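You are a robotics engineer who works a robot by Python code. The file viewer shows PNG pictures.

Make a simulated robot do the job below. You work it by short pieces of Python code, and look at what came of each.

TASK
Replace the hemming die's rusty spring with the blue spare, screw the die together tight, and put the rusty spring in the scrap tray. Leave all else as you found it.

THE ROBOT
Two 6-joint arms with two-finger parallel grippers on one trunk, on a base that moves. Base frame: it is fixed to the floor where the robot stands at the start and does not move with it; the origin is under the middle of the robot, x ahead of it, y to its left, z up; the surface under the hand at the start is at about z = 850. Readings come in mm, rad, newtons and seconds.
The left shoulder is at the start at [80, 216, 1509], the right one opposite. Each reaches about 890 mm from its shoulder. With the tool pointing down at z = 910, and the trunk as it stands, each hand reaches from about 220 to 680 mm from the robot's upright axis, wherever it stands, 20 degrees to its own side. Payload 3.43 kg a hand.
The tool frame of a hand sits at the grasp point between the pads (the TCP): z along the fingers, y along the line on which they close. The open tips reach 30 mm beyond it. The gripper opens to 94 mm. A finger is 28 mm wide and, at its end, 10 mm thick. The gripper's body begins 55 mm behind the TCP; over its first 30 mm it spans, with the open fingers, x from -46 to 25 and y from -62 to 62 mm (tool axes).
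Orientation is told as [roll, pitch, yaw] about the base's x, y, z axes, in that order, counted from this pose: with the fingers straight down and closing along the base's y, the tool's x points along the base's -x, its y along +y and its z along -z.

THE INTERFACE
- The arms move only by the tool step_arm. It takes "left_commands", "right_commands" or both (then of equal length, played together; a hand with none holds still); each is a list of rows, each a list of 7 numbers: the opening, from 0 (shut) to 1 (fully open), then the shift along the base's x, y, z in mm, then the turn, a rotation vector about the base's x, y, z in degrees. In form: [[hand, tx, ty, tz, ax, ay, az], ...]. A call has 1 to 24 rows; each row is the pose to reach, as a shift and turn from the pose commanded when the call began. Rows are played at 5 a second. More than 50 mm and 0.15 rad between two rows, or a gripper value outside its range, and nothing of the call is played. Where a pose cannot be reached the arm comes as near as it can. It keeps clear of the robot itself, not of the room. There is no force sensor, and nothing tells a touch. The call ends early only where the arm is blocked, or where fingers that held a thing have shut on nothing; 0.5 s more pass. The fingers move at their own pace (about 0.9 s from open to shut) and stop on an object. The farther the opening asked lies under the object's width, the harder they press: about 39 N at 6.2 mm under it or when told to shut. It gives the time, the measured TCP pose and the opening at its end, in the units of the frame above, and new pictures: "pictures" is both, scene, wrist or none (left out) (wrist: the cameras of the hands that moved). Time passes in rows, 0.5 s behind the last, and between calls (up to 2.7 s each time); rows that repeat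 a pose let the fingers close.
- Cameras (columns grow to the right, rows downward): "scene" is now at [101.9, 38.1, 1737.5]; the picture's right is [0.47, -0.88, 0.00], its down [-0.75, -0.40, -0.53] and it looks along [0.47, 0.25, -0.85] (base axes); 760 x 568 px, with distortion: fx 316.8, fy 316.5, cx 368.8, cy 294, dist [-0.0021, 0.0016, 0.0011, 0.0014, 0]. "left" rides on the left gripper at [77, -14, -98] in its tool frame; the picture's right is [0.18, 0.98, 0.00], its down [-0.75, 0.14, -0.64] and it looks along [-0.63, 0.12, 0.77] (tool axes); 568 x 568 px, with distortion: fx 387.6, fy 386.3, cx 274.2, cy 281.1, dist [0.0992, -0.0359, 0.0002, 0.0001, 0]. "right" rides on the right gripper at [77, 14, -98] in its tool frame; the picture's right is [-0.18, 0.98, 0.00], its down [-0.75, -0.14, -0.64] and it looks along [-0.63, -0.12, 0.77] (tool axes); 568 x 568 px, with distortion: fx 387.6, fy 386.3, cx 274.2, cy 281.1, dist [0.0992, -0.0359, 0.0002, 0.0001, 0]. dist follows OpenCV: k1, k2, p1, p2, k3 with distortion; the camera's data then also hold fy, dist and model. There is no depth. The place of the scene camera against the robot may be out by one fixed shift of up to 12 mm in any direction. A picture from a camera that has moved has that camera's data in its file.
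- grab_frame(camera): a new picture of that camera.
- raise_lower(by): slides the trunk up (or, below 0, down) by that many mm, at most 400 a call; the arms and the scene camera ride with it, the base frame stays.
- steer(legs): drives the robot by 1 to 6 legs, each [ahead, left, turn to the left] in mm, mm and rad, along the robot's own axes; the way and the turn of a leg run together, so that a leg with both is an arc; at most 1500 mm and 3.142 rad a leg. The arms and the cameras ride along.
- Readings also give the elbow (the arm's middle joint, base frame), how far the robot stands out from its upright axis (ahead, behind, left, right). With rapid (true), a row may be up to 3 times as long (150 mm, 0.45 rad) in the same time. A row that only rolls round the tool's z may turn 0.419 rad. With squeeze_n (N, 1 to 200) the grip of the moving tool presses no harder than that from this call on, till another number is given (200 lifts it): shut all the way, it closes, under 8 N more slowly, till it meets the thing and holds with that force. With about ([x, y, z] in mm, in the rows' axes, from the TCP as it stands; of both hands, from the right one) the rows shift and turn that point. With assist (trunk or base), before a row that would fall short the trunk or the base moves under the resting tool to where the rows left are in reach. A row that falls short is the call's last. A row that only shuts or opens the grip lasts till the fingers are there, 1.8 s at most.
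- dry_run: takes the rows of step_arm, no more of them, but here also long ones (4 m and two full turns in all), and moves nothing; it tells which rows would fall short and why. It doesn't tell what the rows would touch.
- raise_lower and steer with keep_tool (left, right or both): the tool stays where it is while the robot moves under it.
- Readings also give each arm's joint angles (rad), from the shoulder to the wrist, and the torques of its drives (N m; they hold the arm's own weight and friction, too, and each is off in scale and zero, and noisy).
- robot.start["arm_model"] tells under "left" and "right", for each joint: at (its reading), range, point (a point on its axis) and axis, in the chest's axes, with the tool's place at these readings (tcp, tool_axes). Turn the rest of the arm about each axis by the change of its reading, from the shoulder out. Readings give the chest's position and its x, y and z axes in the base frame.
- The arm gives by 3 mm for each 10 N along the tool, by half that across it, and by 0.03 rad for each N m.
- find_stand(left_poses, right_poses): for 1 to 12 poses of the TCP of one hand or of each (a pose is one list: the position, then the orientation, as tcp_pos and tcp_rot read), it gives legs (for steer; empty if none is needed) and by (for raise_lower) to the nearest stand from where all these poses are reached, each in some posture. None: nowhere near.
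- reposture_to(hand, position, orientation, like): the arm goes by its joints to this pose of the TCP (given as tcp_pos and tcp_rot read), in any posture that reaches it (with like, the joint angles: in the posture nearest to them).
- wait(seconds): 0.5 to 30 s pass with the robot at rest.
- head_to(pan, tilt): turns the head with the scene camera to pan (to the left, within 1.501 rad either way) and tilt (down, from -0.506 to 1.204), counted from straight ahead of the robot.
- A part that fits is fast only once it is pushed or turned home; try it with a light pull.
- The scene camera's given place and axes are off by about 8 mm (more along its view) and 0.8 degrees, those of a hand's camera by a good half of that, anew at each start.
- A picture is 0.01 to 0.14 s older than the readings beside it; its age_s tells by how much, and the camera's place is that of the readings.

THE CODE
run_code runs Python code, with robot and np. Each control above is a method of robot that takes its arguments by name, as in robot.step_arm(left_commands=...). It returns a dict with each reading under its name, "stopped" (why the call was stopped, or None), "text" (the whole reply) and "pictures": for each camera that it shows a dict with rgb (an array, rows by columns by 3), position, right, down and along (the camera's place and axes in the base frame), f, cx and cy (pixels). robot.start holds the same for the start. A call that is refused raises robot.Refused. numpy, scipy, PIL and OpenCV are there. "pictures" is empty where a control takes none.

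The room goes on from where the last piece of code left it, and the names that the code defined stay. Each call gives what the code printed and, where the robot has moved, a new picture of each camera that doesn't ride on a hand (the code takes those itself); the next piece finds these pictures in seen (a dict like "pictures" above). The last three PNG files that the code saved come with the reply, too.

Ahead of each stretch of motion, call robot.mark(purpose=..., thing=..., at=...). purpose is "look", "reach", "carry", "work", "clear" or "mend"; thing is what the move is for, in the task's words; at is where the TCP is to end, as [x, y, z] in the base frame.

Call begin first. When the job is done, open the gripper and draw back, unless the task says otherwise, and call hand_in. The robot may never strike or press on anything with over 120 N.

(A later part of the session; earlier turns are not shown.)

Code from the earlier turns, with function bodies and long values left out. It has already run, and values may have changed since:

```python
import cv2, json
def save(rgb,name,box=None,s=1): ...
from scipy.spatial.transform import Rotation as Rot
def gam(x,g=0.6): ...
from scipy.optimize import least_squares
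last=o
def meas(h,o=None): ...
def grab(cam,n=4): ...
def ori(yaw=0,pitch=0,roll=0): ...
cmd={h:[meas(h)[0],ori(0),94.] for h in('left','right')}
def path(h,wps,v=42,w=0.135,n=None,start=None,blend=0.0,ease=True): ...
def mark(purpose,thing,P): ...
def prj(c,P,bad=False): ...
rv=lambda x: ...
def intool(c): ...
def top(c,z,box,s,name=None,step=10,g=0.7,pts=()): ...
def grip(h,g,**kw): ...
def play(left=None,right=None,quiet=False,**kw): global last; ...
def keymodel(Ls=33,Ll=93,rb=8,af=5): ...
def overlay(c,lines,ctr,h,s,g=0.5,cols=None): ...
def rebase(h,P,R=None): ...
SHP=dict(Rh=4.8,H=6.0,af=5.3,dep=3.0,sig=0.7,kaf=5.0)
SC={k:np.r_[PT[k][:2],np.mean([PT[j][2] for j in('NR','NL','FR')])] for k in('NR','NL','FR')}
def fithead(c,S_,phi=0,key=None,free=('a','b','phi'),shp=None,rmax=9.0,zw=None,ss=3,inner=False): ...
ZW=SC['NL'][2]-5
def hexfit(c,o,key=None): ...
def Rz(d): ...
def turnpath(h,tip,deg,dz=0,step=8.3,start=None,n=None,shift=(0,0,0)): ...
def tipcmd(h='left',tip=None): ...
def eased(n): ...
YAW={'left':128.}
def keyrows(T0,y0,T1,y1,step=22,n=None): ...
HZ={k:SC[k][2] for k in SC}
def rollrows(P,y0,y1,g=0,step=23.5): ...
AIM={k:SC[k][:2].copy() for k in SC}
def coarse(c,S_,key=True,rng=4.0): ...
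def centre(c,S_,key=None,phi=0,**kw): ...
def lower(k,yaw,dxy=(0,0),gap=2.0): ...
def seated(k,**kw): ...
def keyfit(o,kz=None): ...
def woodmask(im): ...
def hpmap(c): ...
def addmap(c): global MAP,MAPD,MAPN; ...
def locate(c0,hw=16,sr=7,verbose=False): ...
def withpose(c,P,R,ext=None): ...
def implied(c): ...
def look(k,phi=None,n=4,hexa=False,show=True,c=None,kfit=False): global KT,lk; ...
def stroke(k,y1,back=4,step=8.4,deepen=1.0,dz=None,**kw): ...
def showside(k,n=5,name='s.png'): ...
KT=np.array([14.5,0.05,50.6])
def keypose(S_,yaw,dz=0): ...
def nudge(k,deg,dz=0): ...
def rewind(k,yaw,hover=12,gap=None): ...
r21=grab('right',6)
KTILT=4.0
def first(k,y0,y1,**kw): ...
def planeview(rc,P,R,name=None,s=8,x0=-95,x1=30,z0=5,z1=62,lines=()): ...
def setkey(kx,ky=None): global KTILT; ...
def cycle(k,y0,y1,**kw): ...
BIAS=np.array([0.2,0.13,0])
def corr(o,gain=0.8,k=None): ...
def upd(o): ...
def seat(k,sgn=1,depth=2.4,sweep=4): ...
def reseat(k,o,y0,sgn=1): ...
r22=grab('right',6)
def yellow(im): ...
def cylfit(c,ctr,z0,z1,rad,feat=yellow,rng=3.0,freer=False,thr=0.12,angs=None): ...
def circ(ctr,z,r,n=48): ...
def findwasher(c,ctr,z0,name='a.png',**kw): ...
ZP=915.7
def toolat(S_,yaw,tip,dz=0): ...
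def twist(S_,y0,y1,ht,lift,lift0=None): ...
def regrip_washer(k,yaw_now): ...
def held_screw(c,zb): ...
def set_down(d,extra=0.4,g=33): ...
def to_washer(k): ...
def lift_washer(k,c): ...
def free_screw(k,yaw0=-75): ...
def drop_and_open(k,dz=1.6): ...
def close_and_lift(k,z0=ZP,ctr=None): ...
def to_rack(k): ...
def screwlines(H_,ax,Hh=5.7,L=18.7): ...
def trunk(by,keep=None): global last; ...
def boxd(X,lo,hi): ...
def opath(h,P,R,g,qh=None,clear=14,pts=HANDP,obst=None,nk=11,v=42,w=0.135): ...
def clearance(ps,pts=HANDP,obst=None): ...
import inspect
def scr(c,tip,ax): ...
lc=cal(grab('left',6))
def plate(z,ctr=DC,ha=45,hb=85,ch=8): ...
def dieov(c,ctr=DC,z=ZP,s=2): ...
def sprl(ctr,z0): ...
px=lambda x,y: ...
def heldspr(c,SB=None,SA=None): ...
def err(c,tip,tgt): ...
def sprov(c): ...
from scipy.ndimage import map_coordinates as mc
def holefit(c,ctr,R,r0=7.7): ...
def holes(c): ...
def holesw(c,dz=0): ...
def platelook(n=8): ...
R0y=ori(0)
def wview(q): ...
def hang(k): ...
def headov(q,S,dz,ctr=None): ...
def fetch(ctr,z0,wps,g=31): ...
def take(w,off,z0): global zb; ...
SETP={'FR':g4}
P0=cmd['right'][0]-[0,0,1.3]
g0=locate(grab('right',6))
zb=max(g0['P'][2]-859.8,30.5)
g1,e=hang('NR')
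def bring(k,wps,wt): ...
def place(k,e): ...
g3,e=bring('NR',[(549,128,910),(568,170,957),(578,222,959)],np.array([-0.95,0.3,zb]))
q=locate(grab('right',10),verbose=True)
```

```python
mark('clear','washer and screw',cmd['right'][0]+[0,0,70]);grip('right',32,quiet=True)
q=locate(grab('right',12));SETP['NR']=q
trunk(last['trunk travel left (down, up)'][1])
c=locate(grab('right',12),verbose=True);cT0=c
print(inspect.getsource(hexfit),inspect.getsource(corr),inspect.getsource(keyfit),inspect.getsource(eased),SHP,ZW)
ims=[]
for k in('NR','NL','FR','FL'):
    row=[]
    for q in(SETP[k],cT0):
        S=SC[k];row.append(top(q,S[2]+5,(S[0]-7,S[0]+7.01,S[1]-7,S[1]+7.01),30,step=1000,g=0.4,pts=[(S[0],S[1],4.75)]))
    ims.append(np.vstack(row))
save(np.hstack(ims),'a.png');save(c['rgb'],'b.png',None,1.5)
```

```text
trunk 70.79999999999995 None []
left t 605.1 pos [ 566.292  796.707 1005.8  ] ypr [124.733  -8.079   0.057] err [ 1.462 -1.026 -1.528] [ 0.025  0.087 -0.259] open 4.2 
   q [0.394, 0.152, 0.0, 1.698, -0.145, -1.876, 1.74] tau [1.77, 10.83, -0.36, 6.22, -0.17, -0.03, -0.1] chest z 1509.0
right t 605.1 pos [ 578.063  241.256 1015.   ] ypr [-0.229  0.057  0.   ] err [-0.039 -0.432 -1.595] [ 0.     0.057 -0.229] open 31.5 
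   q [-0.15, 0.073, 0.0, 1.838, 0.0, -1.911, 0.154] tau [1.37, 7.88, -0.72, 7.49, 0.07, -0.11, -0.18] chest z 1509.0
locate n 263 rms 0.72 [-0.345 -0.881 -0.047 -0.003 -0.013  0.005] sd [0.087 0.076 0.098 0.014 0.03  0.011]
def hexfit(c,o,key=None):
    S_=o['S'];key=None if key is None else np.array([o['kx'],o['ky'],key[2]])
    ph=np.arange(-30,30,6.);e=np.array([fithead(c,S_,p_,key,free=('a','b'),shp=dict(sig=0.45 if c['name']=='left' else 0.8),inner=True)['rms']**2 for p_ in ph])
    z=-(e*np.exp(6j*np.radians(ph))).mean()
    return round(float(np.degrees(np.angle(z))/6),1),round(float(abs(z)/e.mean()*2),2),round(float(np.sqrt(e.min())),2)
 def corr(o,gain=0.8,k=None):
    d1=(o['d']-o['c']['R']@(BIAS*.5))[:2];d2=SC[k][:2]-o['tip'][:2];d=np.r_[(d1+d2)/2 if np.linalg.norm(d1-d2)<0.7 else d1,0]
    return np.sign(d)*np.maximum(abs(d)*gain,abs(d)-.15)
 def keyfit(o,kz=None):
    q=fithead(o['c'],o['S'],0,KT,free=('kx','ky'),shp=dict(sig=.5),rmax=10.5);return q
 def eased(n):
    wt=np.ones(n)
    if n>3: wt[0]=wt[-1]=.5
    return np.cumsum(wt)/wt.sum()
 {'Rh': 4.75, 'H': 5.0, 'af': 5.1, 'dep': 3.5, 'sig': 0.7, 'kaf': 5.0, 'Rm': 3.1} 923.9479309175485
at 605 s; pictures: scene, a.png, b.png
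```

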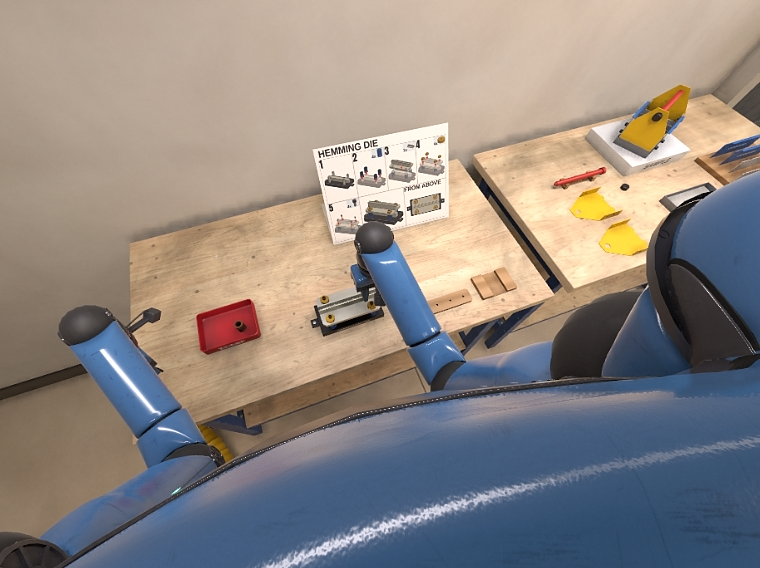

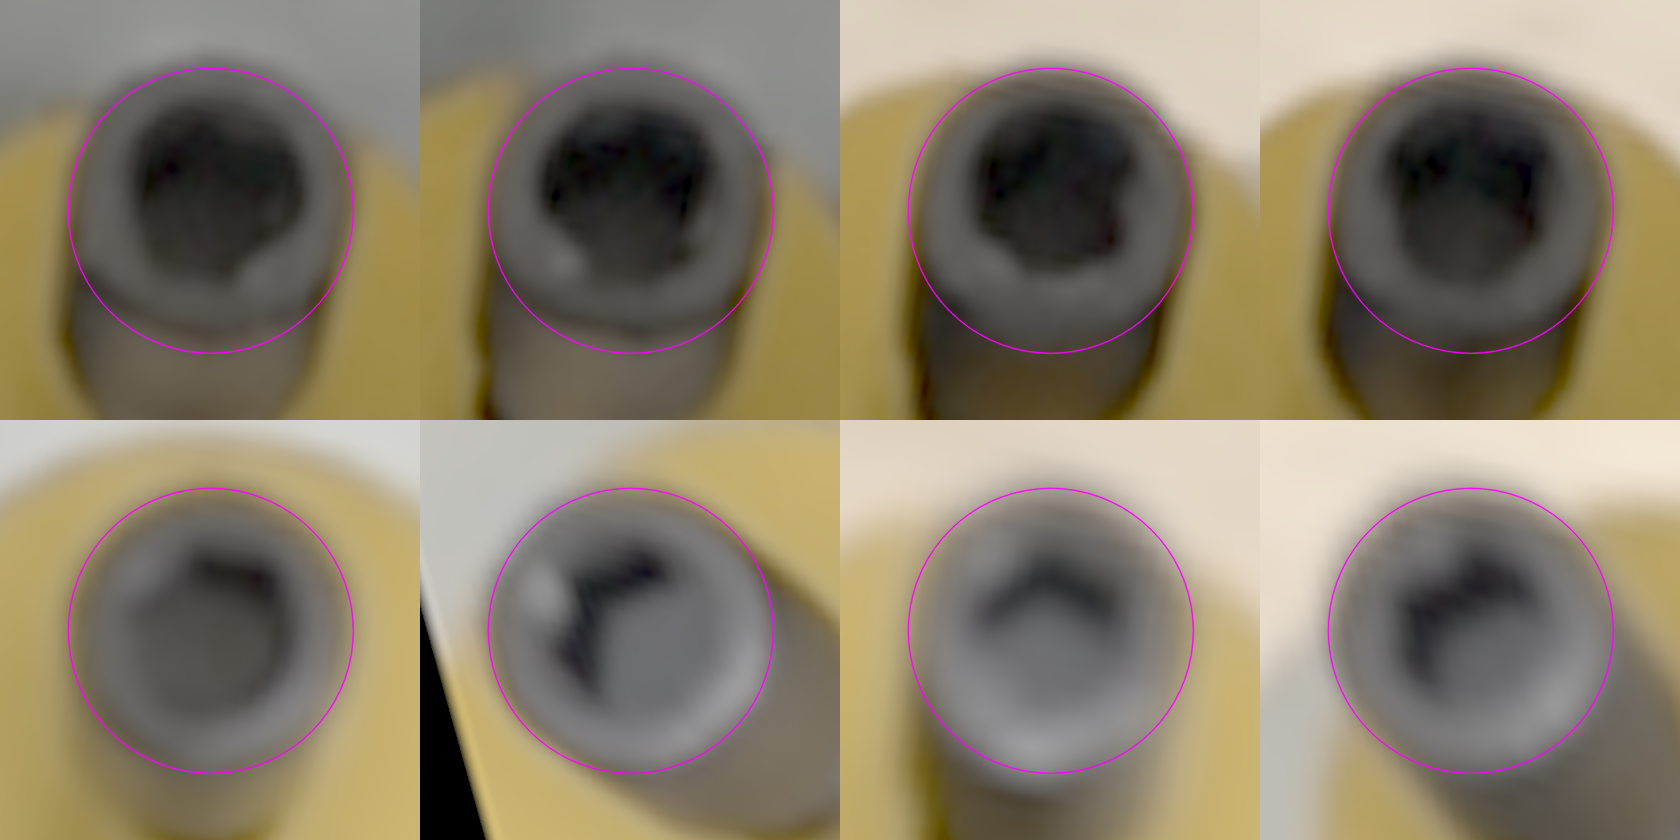

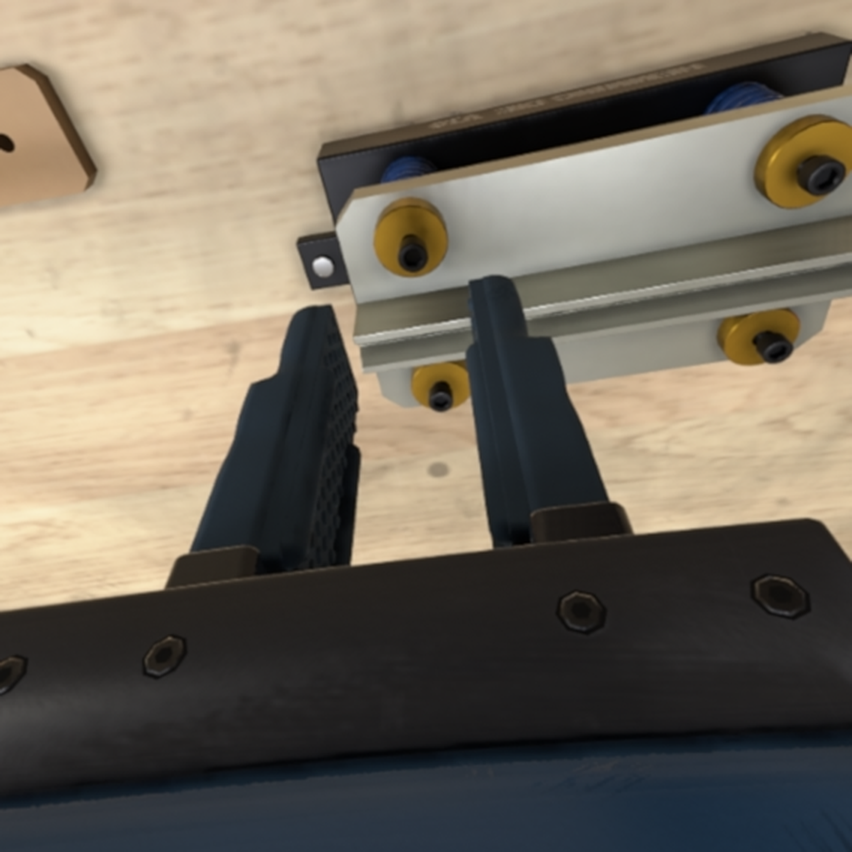

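```python
PH={}
for k in('NR','NL','FR','FL'):
    HZ[k]=SC[k][2]+5.2
    out=[hexfit(q,dict(S=np.r_[SC[k][:2],HZ[k]])) for q in(SETP[k],cT0)];print(k,out)
PARK=np.array([585,63,990.]);RPARK=ori(50,-9,12)
P1,R1=keypose(np.r_[AIM['NL'],HZ['NL']+18],110)
mark('reach','screw',P1-[0,0,20])
pl=path('left',[(np.r_[P1[0]-3,P1[1]+70,1012],R1,0),(P1,R1,0)],v=40,blend=.6);pr=path('right',[(PARK,RPARK,28)],v=30,w=0.13)
print(len(pl),len(pr))
play(left=pl,right=pr);YAW['left']=110
o=look('NL',n=8,hexa=True,kfit=True)
```

```text
NR [(9.7, 0.1, 2.13), (12.7, 0.45, 1.73)]
NL [(-14.9, 0.08, 2.64), (-14.4, 0.31, 4.42)]
FR [(-12.5, 0.33, 1.85), (8.7, 0.3, 2.42)]
FL [(4.8, 0.05, 1.66), (-2.0, 0.26, 2.48)]
12 9
left t 608.1 pos [ 575.387  371.038 1001.9  ] ypr [110.065  -8.021  -0.229] err [-0.668 -0.122 -2.276] [ 0.09  -0.209  0.033] open 4.2 
   q [-0.625, 0.316, 0.0, 1.464, -0.084, -1.892, 2.522] tau [2.37, 12.93, -0.44, 6.23, -0.04, -0.06, -0.16] chest z 1509.0
right t 608.1 pos [584.969  64.299 989.2  ] ypr [50.077 -8.881 12.032] err [-0.031  1.299 -0.8  ] [-0.071  0.101  0.082] open 28.5 
   q [0.417, 0.204, 0.0, 1.564, 0.218, -1.925, -1.248] tau [1.24, 9.8, -0.91, 7.66, 0.31, -0.35, -0.1] chest z 1509.0
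  key tip 19.02 -1.67
NL S-SC [0.09  0.125] socket-tip [  0.173  -0.34  -16.108] q 0.44 (-5.9, 0.39, 2.89) tip-cmd [ 0.167  0.115 -1.892] tau [2.37, 12.93, -0.44, 6.23, -0.04, -0.06, -0.16] 4.2
at 608 s; pictures: scene, a.png
```

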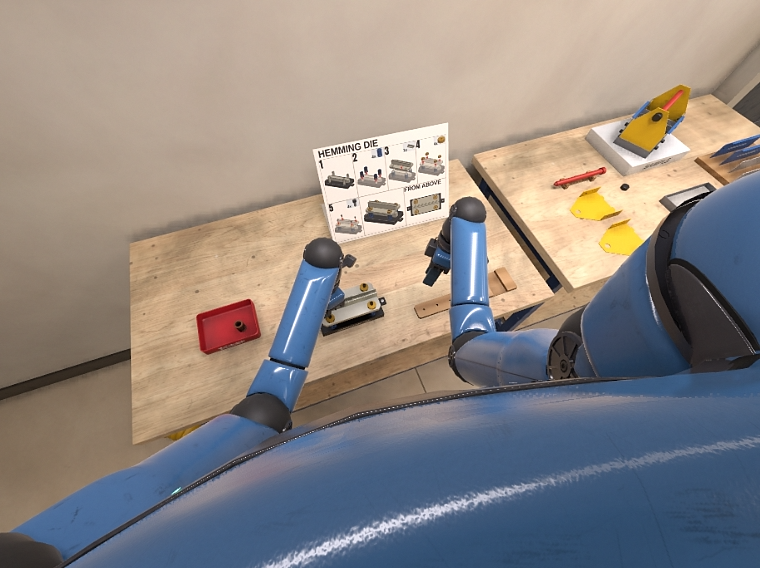

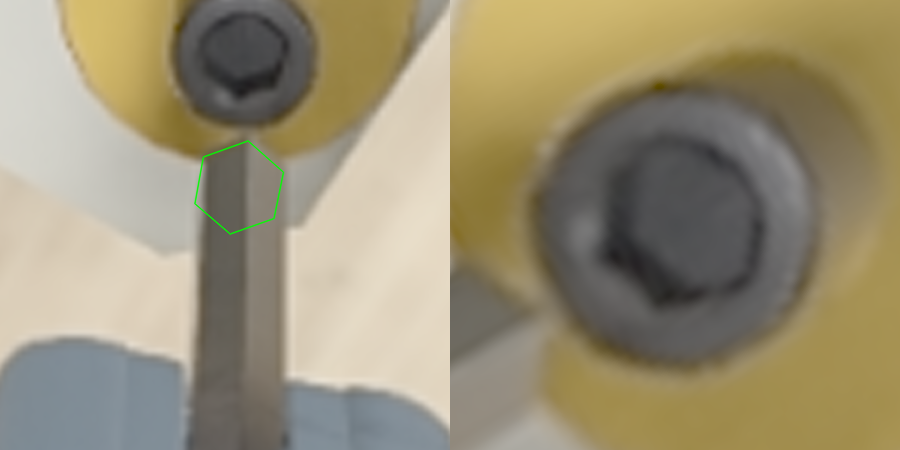

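```python
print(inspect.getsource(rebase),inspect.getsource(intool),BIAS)
def keyl(kt=None,tilt=None):
    kt=KT if kt is None else kt;tilt=KTILT if tilt is None else tilt
    return [(L-[0,0,33])@rv([0,tilt,0]).T+kt for L in keymodel()]
cl=o['c'];cr=locate(grab('right',12))
KW=[L@cl['R'].T+cl['P'] for L in keyl()]
i1=overlay(intool(lc),keyl()[6:7],(277,160),35,9,g=.7);i2=overlay(intool(cl),keyl()[6:7],(277,160),35,9,g=.7)
u=prj(cr,o['tip'])[0];print(u)
i3=overlay(cr,KW,u,45,7,g=.7)
save(np.hstack([i1,i2,i3]),'a.png');print(cl['R']@rv([0,KTILT,0])@[0,0,1])
```

```text
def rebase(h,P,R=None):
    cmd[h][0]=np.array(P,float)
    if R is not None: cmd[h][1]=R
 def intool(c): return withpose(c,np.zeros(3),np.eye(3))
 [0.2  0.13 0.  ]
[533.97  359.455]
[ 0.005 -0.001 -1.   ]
at 608 s; pictures: a.png
```

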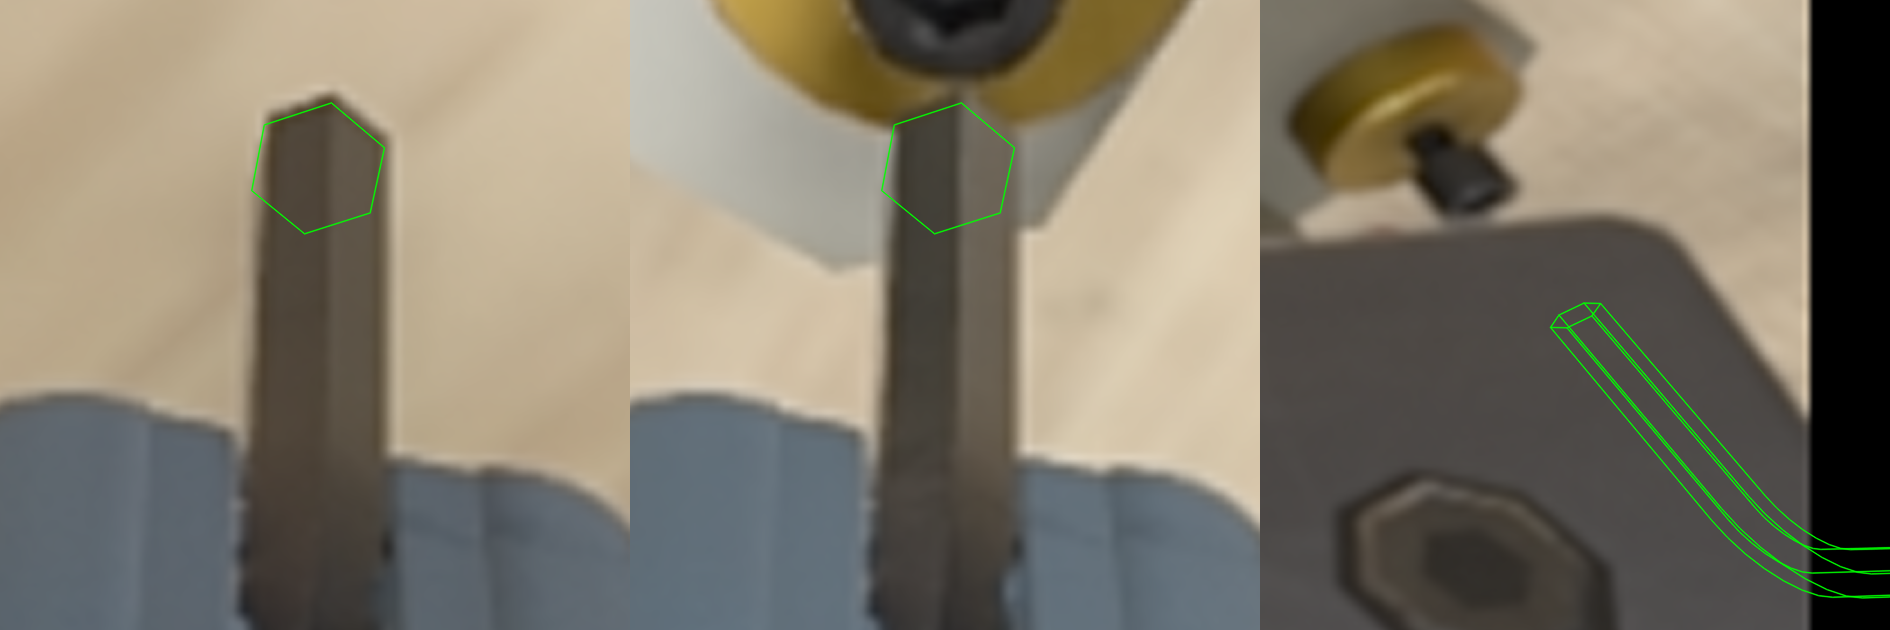

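```python
rebase('left',cmd['left'][0]-[0,0,1.7])
TURN={k:0. for k in SC};HOBS={k:[] for k in SC}
def hz(o,k):
    v=o['c']['position']-o['S'];u=v[:2]/np.linalg.norm(v[:2]);s_=(o['S'][:2]-SC[k][:2])@u
    return o['S'][2]-s_*v[2]/np.linalg.norm(v[:2])-SC[k][2]
def rec(k,o): h=hz(o,k);HOBS[k].append((TURN[k],YAW['left'],h));print('   turned',TURN[k],'seen height',round(h,2),'model',round(HZ[k]-SC[k][2],2))
k='NL';rec(k,o);crA=cr
o=first(k,113,-187);TURN[k]+=295;rec(k,o)
cr=locate(grab('right',12));u=prj(cr,np.r_[SC[k][:2],930])[0]
save(np.hstack([overlay(q,[],u,25,12,g=.7) for q in(crA,cr)]),'b.png')
```

```text
turned 0.0 seen height 5.34 model 5.2
NL S-SC [ 0.129 -0.026] socket-tip [-0.548 -0.564 -0.377] q 0.45  tip-cmd [ 0.928  0.187 -0.923] tau [2.21, 13.59, -0.42, 6.28, -0.02, -0.05, -0.08] 4.2
NL S-SC [ 0.107 -0.103] socket-tip [ 0.076 -0.438  2.703] q 0.42  tip-cmd [ 0.763  0.378 -0.303] tau [1.3, 12.9, -0.4, 6.19, 0.09, 0.1, -0.13] 4.2
   tip-SC [0.031 0.335]
NL S-SC [ 0.277 -0.132] socket-tip [ 0.6   -0.332  2.758] q 0.37  tip-cmd [-0.072 -0.15   0.142] tau [2.76, 12.9, -0.38, 5.74, -0.25, 0.12, -0.07] 4.2
   turned 295.0 seen height 3.89 model 4.38
at 618 s; pictures: scene, c.png, a.png, b.png
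```

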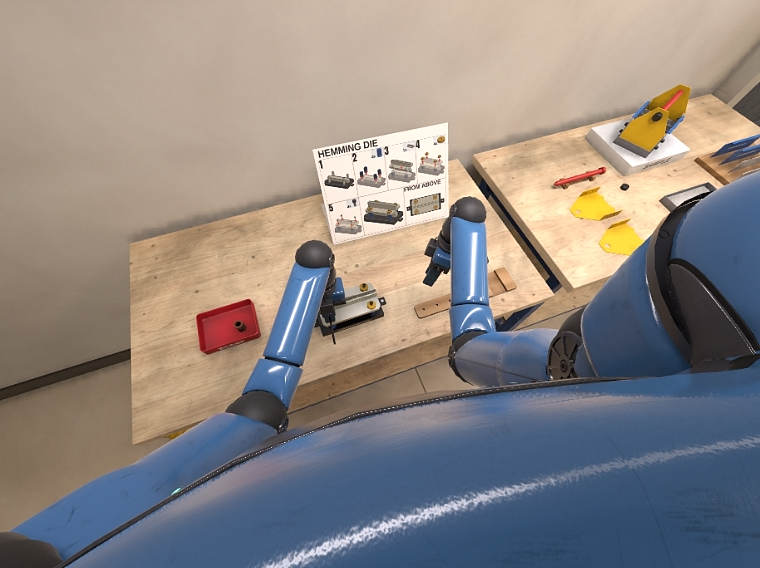

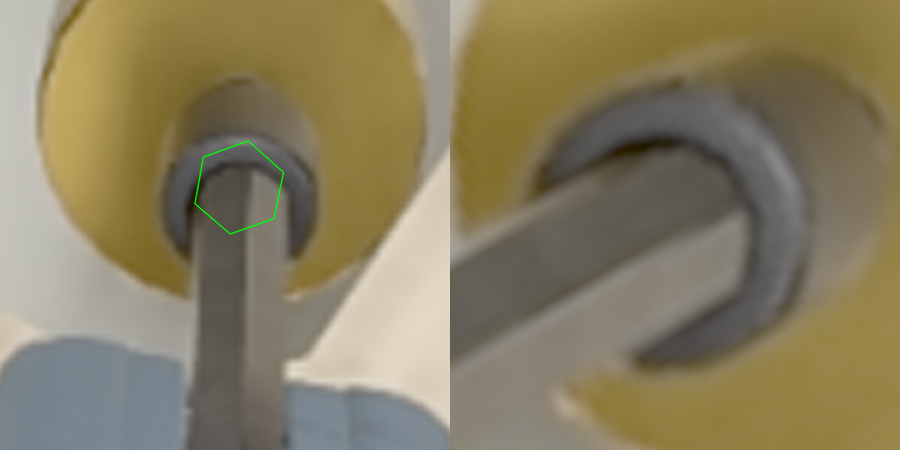

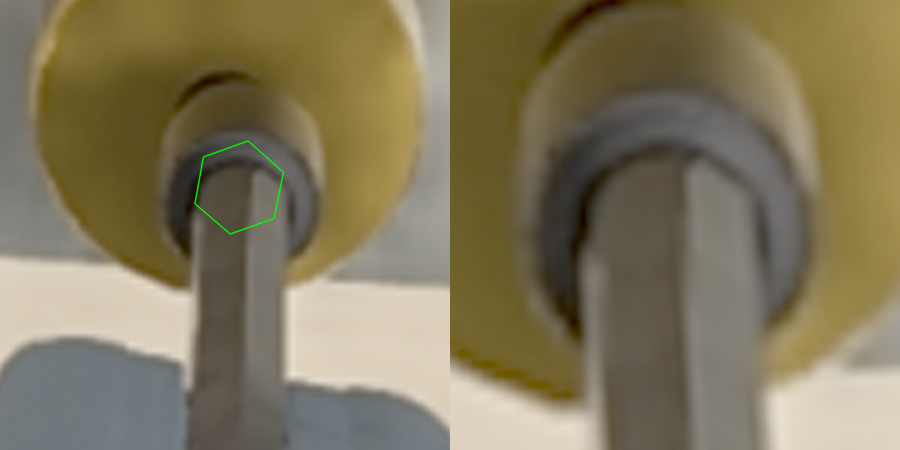

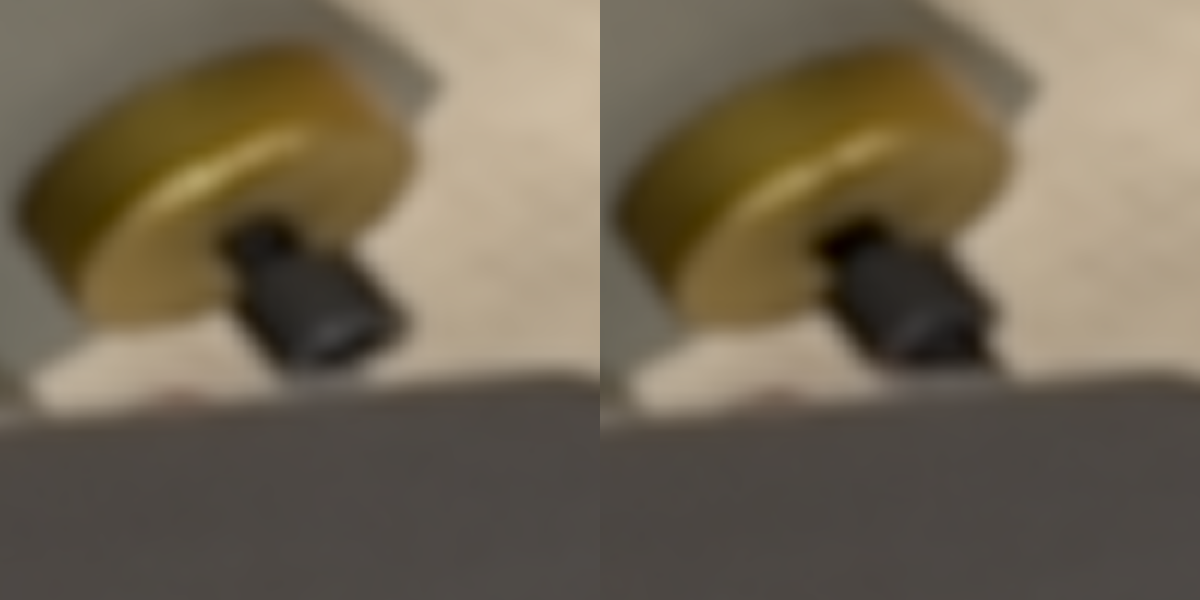

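```python
CR={k:[] for k in SC};CR['NL']=[(0,crA),(295,cr)]
upd(o)
def cyc(k,y1=None):
    y0=YAW['left']+305;y1=y0-305 if y1 is None else y1
    o=cycle(k,y0,y1,deepen=0.3);TURN[k]+=y0-5-y1;rec(k,o)
    if k[0]=='N': CR[k].append((TURN[k],locate(grab('right',12))))
    return o
for i in range(2): o=cyc('NL')
q21=locate(r21);q22=locate(r22)
save(np.hstack([overlay(q,[],prj(q,np.r_[SC[k][:2],930])[0],20,8,g=.7) for q in[q21,q22]+[x[1] for x in CR['NL']]]),'b.png')
```

```text
end offset [0.63  0.254] KT [16.807  0.2   50.176]
NL S-SC [ 0.165 -0.119] socket-tip [-0.709 -1.141 -1.117] q 0.45  tip-cmd [ 1.124  0.671 -0.183] tau [2.22, 13.63, -0.53, 5.88, -0.05, -0.01, -0.15] 4.2
NL S-SC [ 0.204 -0.262] socket-tip [ 0.072 -0.383  2.641] q 0.4  tip-cmd [ 1.018  0.643 -0.241] tau [1.34, 12.77, -0.4, 5.91, 0.1, -0.05, -0.15] 4.2
   tip-SC [0.133 0.121]
NL S-SC [ 0.277 -0.304] socket-tip [ 0.38  -0.259  2.468] q 0.38  tip-cmd [ 0.147 -0.395  0.232] tau [2.09, 13.69, -0.41, 5.84, -0.25, 0.22, -0.12] 4.2
   end offset [0.404 0.209] KT [16.807  0.2   50.176]
   up 3.55
   turned 595.0 seen height 3.08 model 3.55
NL S-SC [ 0.13  -0.186] socket-tip [-0.165 -0.724 -0.806] q 0.45  tip-cmd [ 0.544  0.188 -0.494] tau [2.0, 13.02, -0.43, 6.32, -0.04, -0.02, -0.15] 4.2
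NL S-SC [ 0.125 -0.13 ] socket-tip [-0.01  -0.4    2.615] q 0.42  tip-cmd [ 0.564  0.378 -0.215] tau [2.39, 13.53, -0.37, 5.43, 0.12, 0.05, -0.16] 4.2
   tip-SC [0.135 0.27 ]
NL S-SC [ 0.277 -0.055] socket-tip [ 0.467 -0.292  2.606] q 0.39  tip-cmd [ 0.06  -0.113  0.094] tau [1.46, 12.42, -0.38, 4.89, -0.03, 0.17, -0.17] 4.2
   end offset [0.494 0.231] KT [17.021  0.2   50.146]
   up 2.72
   turned 895.0 seen height 2.24 model 2.72
at 646 s; pictures: scene, c.png, a.png, b.png
```

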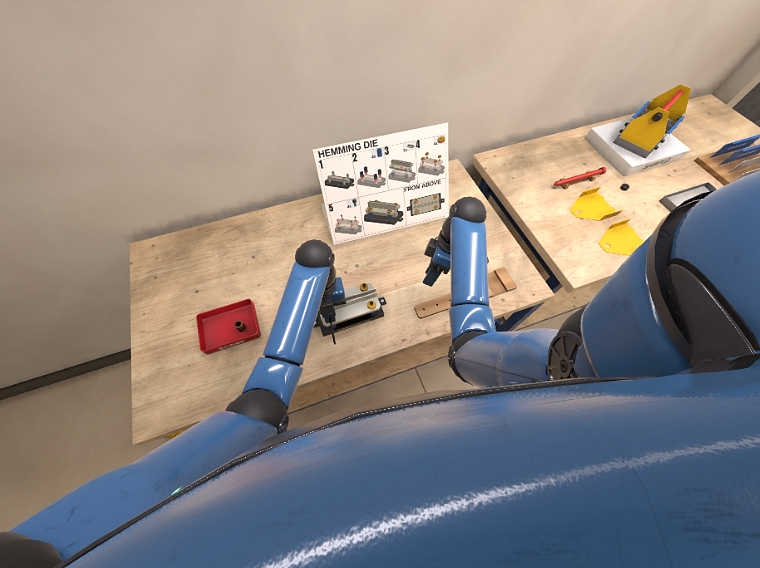

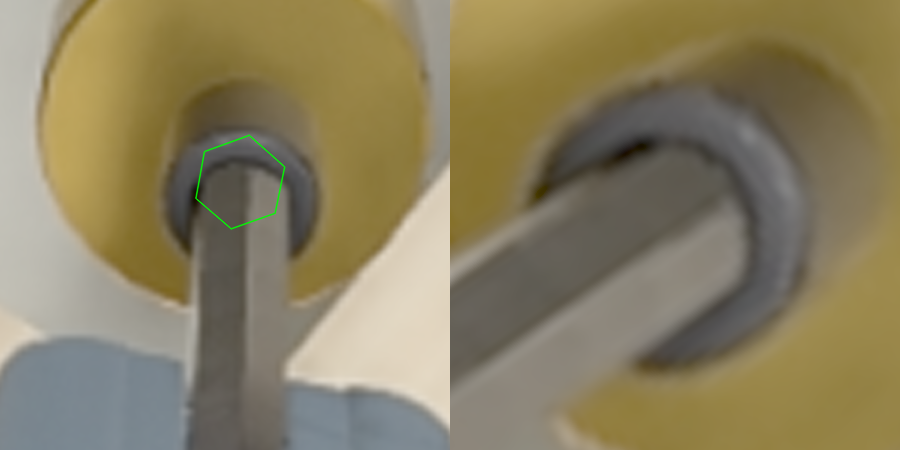

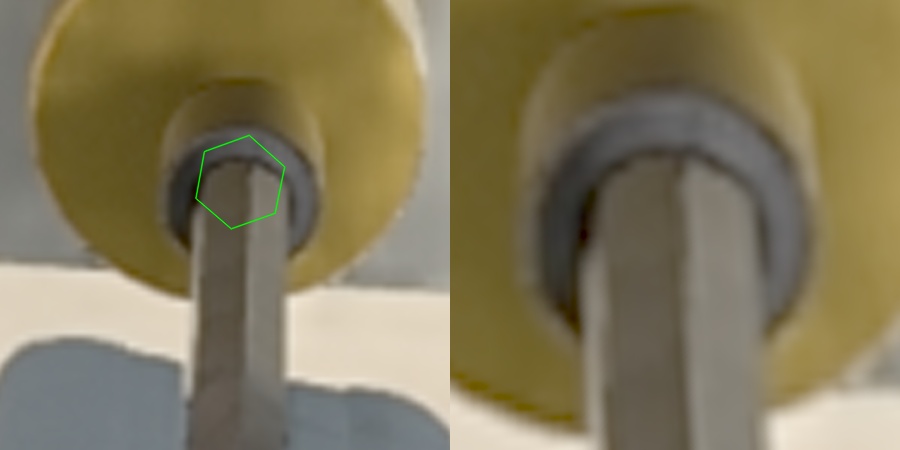

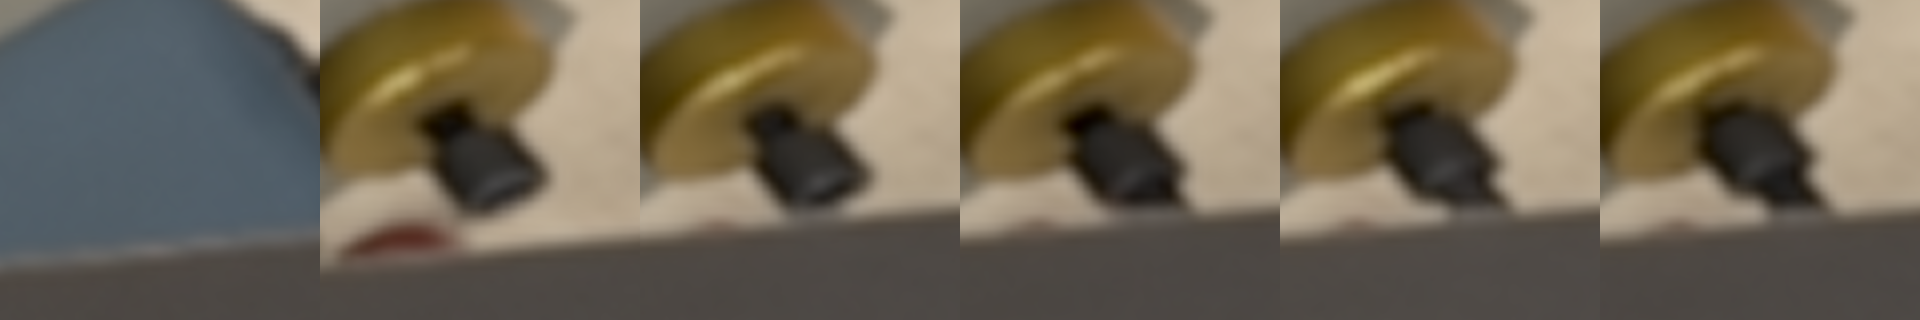

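```python
def side(q,k,s=12,ref=None):
    v=(ref or q)['position'][:2]-SC[k][:2];v/=np.linalg.norm(v);t=np.array([-v[1],v[0]])
    X,Z=np.meshgrid(np.arange(-28,28,1/s),np.arange(940,905,-1/s));uv=prj(q,np.c_[SC[k][:2]+X.reshape(-1,1)*t,Z.ravel()]).reshape(*X.shape,2).astype(np.float32)
    return cv2.remap(q['rgb'].astype(np.float32),uv[...,0],uv[...,1],cv2.INTER_CUBIC)
def reg(A,B,x0,x1,z0,z1,s=12,g=(0,0)):
    ys,xs=np.mgrid[int((940-z1)*s):int((940-z0)*s),int((x0+28)*s):int((x1+28)*s)];a=A.mean(2)[ys,xs].ravel();Bm=B.mean(2)
    def f(x):
        b=mc(Bm,[ys-x[1]*s,xs+x[0]*s],order=1).ravel();M=np.c_[b,b*0+1];return M@np.linalg.lstsq(M,a,rcond=None)[0]-a
    r=least_squares(f,np.array(g)+1e-3,diff_step=None,x_scale=.1);return np.round(r.x,2),round(float(np.std(r.fun)),1)
A=side(q22,'NL');B=side(crA,'NL')
print('head',reg(A,B,-7,7,927,937),'washer',reg(A,B,-15,15,911,924),'plate corner',reg(A,B,12,26,908,922))
save(gam(np.vstack([np.hstack([A,B]),np.hstack([side(CR['NL'][1][1],'NL'),side(CR['NL'][-1][1],'NL')])]),.7),'a.png')
```

```text
head (array([-0.31,  0.02]), 16.2) washer (array([-0.26,  0.46]), 5.2) plate corner (array([-0.18,  0.63]), 2.4)
at 646 s; pictures: a.png
```

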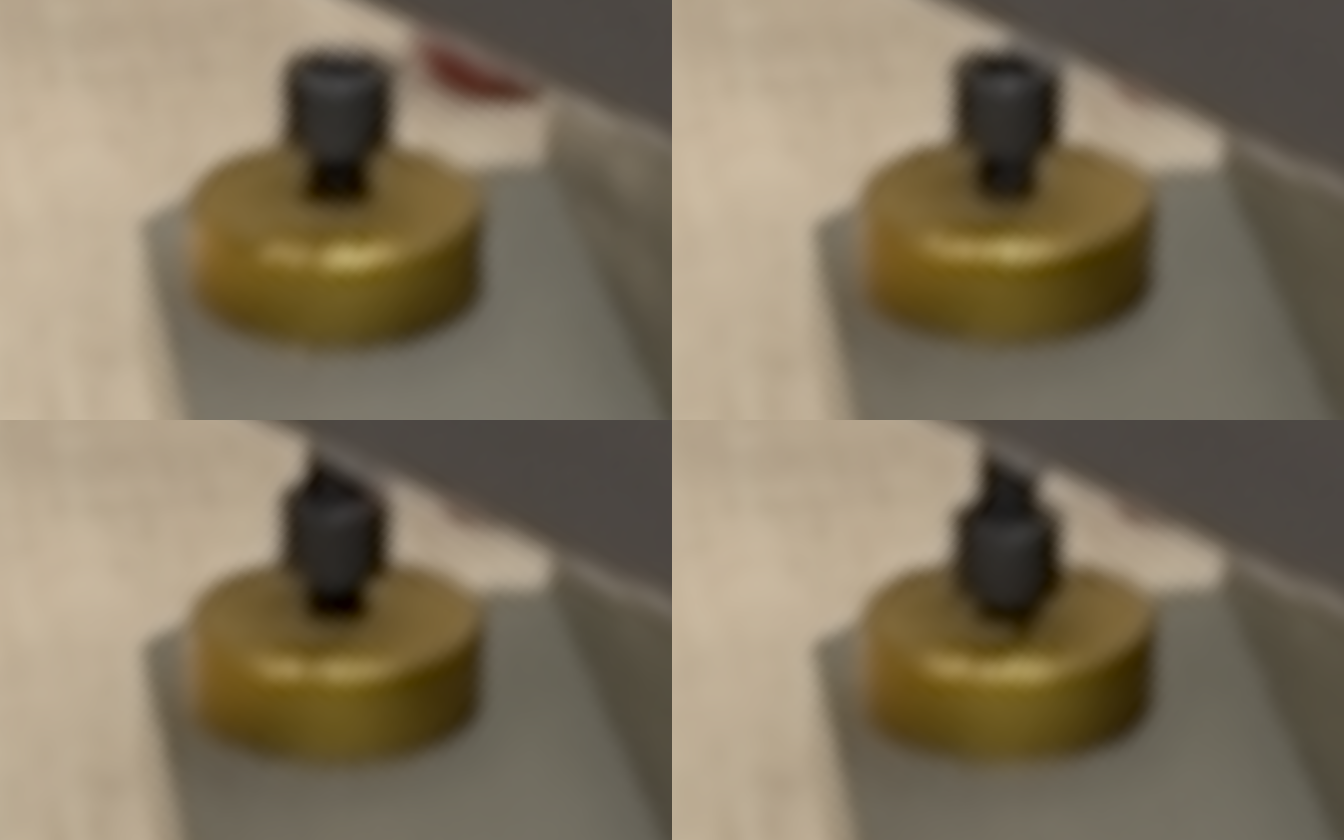

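```python
HZ['NL']-=0.25
for i in range(2): o=cyc('NL')
save(gam(np.hstack([side(x[1],'NL') for x in CR['NL'][-2:]]),.7),'b.png')
```

```text
NL S-SC [ 0.024 -0.088] socket-tip [-0.633 -0.351 -0.603] q 0.46  tip-cmd [ 0.908 -0.088 -0.697] tau [2.35, 12.99, -0.49, 6.39, -0.01, -0.01, -0.15] 4.2
NL S-SC [ 0.106 -0.149] socket-tip [-0.077 -0.337  2.43 ] q 0.43  tip-cmd [ 0.944  0.036 -0.03 ] tau [1.61, 12.9, -0.46, 5.33, -0.1, 0.09, -0.14] 4.2
   tip-SC [0.183 0.188]
NL S-SC [ 0.126 -0.146] socket-tip [ 0.264 -0.261  2.396] q 0.39  tip-cmd [ 0.112 -0.235  0.304] tau [2.23, 12.28, -0.42, 4.8, -0.17, -0.19, -0.06] 4.2
   end offset [0.29  0.228] KT [17.021  0.2   50.146]
   up 1.64
   turned 1195.0 seen height 1.43 model 1.64
NL S-SC [ 0.069 -0.105] socket-tip [-1.292  0.128 -1.268] q 0.46  tip-cmd [ 1.612 -0.582 -0.032] tau [2.09, 12.93, -0.4, 6.13, -0.01, -0.1, -0.18] 4.2
NL S-SC [ 0.136 -0.076] socket-tip [ 0.073 -0.255  2.417] q 0.43  tip-cmd [ 1.483 -0.362 -0.017] tau [1.09, 12.04, -0.45, 5.29, 0.2, 0.05, -0.14] 4.2
   tip-SC [0.062 0.179]
NL S-SC [ 0.101 -0.081] socket-tip [ 0.291 -0.304  2.411] q 0.38  tip-cmd [ 0.06  -0.127  0.289] tau [1.32, 13.07, -0.45, 5.15, 0.08, 0.65, -0.19] 4.2
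   end offset [0.324 0.264] KT [17.021  0.2   50.146]
   up 0.81
   turned 1495.0 seen height 0.64 model 0.81
at 674 s; pictures: scene, c.png, a.png, b.png
```

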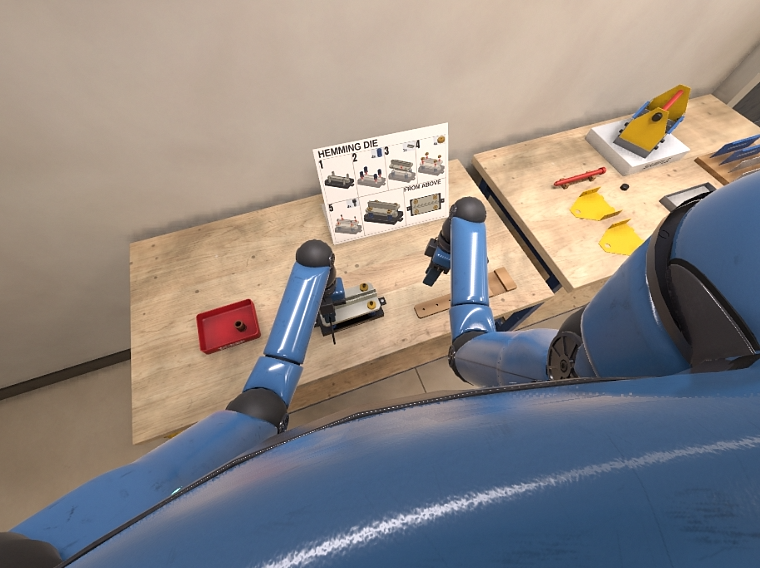

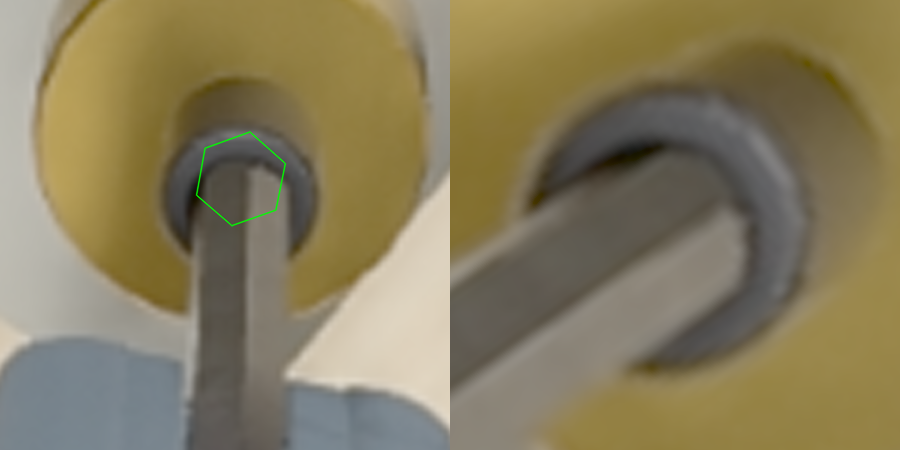

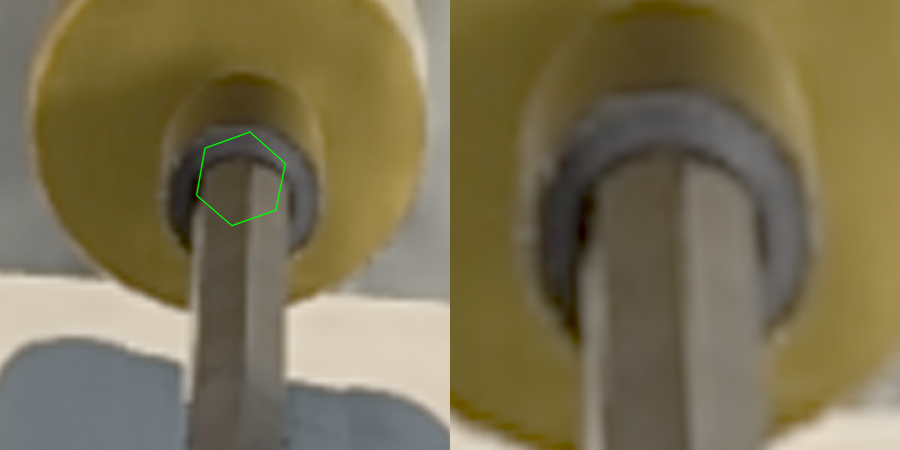

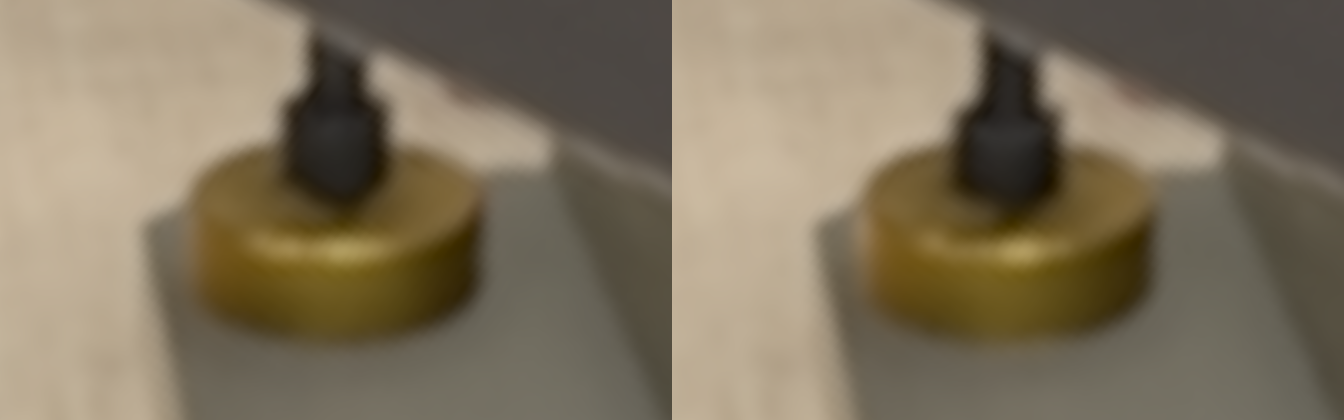

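```python
o=cyc('NL',-57)
def kstate():
    P,R=meas('left');lag=np.degrees(Rot.from_matrix(R@cmd['left'][1].T).as_rotvec()[2]);return last['left_joint torques'][6],last['left_opening'],lag
def kstep(k,deg,n=1):
    T=tipcmd();y=YAW['left'];dz=deg/360
    play(left=[(*keypose(T,y+deg*(i+1)/n,dz*(i+1)/n),0) for i in range(n)],quiet=True);YAW['left']=y+deg;TURN[k]-=deg;HZ[k]+=dz
    s=kstate();print('  yaw',round(YAW['left'],1),'turned',round(TURN[k],1),'tau7',s[0],'open',s[1],'lag',round(s[2],2));return s
def feel(k,ymin,step=8):
    mark('work','screw',cmd['left'][0])
    while YAW['left']-step>=ymin:
        t,op,lag=kstep(k,-step)
        if abs(t+0.13)>0.22 or op>4.45: return True
    return False
print(kstate());print(feel('NL',-202));o=look('NL');rec('NL',o)
```

```text
NL S-SC [ 0.114 -0.026] socket-tip [ 0.279 -0.774 -0.301] q 0.49  tip-cmd [ 0.085  0.397 -0.999] tau [1.94, 13.01, -0.35, 6.17, -0.06, -0.03, -0.14] 4.2
NL S-SC [ 0.117 -0.067] socket-tip [-0.005 -0.434  2.398] q 0.45  tip-cmd [0.19  0.579 0.002] tau [2.49, 14.15, -0.38, 5.37, -0.01, 0.98, -0.12] 4.2
   tip-SC [0.122 0.367]
NL S-SC [-0.02   0.035] socket-tip [-0.196  0.406  2.518] q 0.39  tip-cmd [ 0.426 -0.721  0.182] tau [2.64, 10.38, -0.43, 5.84, 0.04, -0.02, -0.12] 4.2
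   end offset [0.441 0.053] KT [17.021  0.2   50.146]
   up 0.34
   turned 1665.0 seen height 0.27 model 0.34
(-0.12, 4.2, np.float64(-0.5616981240233162))
  yaw -65 turned 1673.0 tau7 -0.15 open 4.2 lag 0.06
  yaw -73 turned 1681.0 tau7 -0.07 open 4.2 lag -0.22
  yaw -81 turned 1689.0 tau7 -0.15 open 4.2 lag -0.16
  yaw -89 turned 1697.0 tau7 -0.09 open 4.2 lag -0.17
  yaw -97 turned 1705.0 tau7 -0.12 open 4.2 lag -0.43
  yaw -105 turned 1713.0 tau7 -0.14 open 4.2 lag 0.03
  yaw -113 turned 1721.0 tau7 -0.17 open 4.2 lag -0.42
  yaw -121 turned 1729.0 tau7 -0.16 open 4.2 lag -0.05
  yaw -129 turned 1737.0 tau7 -0.16 open 4.2 lag -0.08
  yaw -137 turned 1745.0 tau7 -0.14 open 4.2 lag -0.56
  yaw -145 turned 1753.0 tau7 -0.18 open 4.2 lag -0.37
  yaw -153 turned 1761.0 tau7 -0.13 open 4.2 lag -0.5
  yaw -161 turned 1769.0 tau7 -0.17 open 4.2 lag -0.35
  yaw -169 turned 1777.0 tau7 -0.18 open 4.2 lag -0.37
  yaw -177 turned 1785.0 tau7 -0.17 open 4.2 lag -0.36
  yaw -185 turned 1793.0 tau7 -0.17 open 4.2 lag -0.15
  yaw -193 turned 1801.0 tau7 -0.18 open 4.2 lag -0.01
  yaw -201 turned 1809.0 tau7 -0.26 open 4.2 lag -0.04
False
NL S-SC [ 0.081 -0.157] socket-tip [ 0.349 -0.264  2.312] q 0.39  tip-cmd [-0.018 -0.243  0.388] tau [1.23, 13.23, -0.43, 5.78, 0.09, 0.16, -0.26] 4.2
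   turned 1809.0 seen height -0.26 model -0.06
at 695 s; pictures: scene, b.png, c.png, a.png
```

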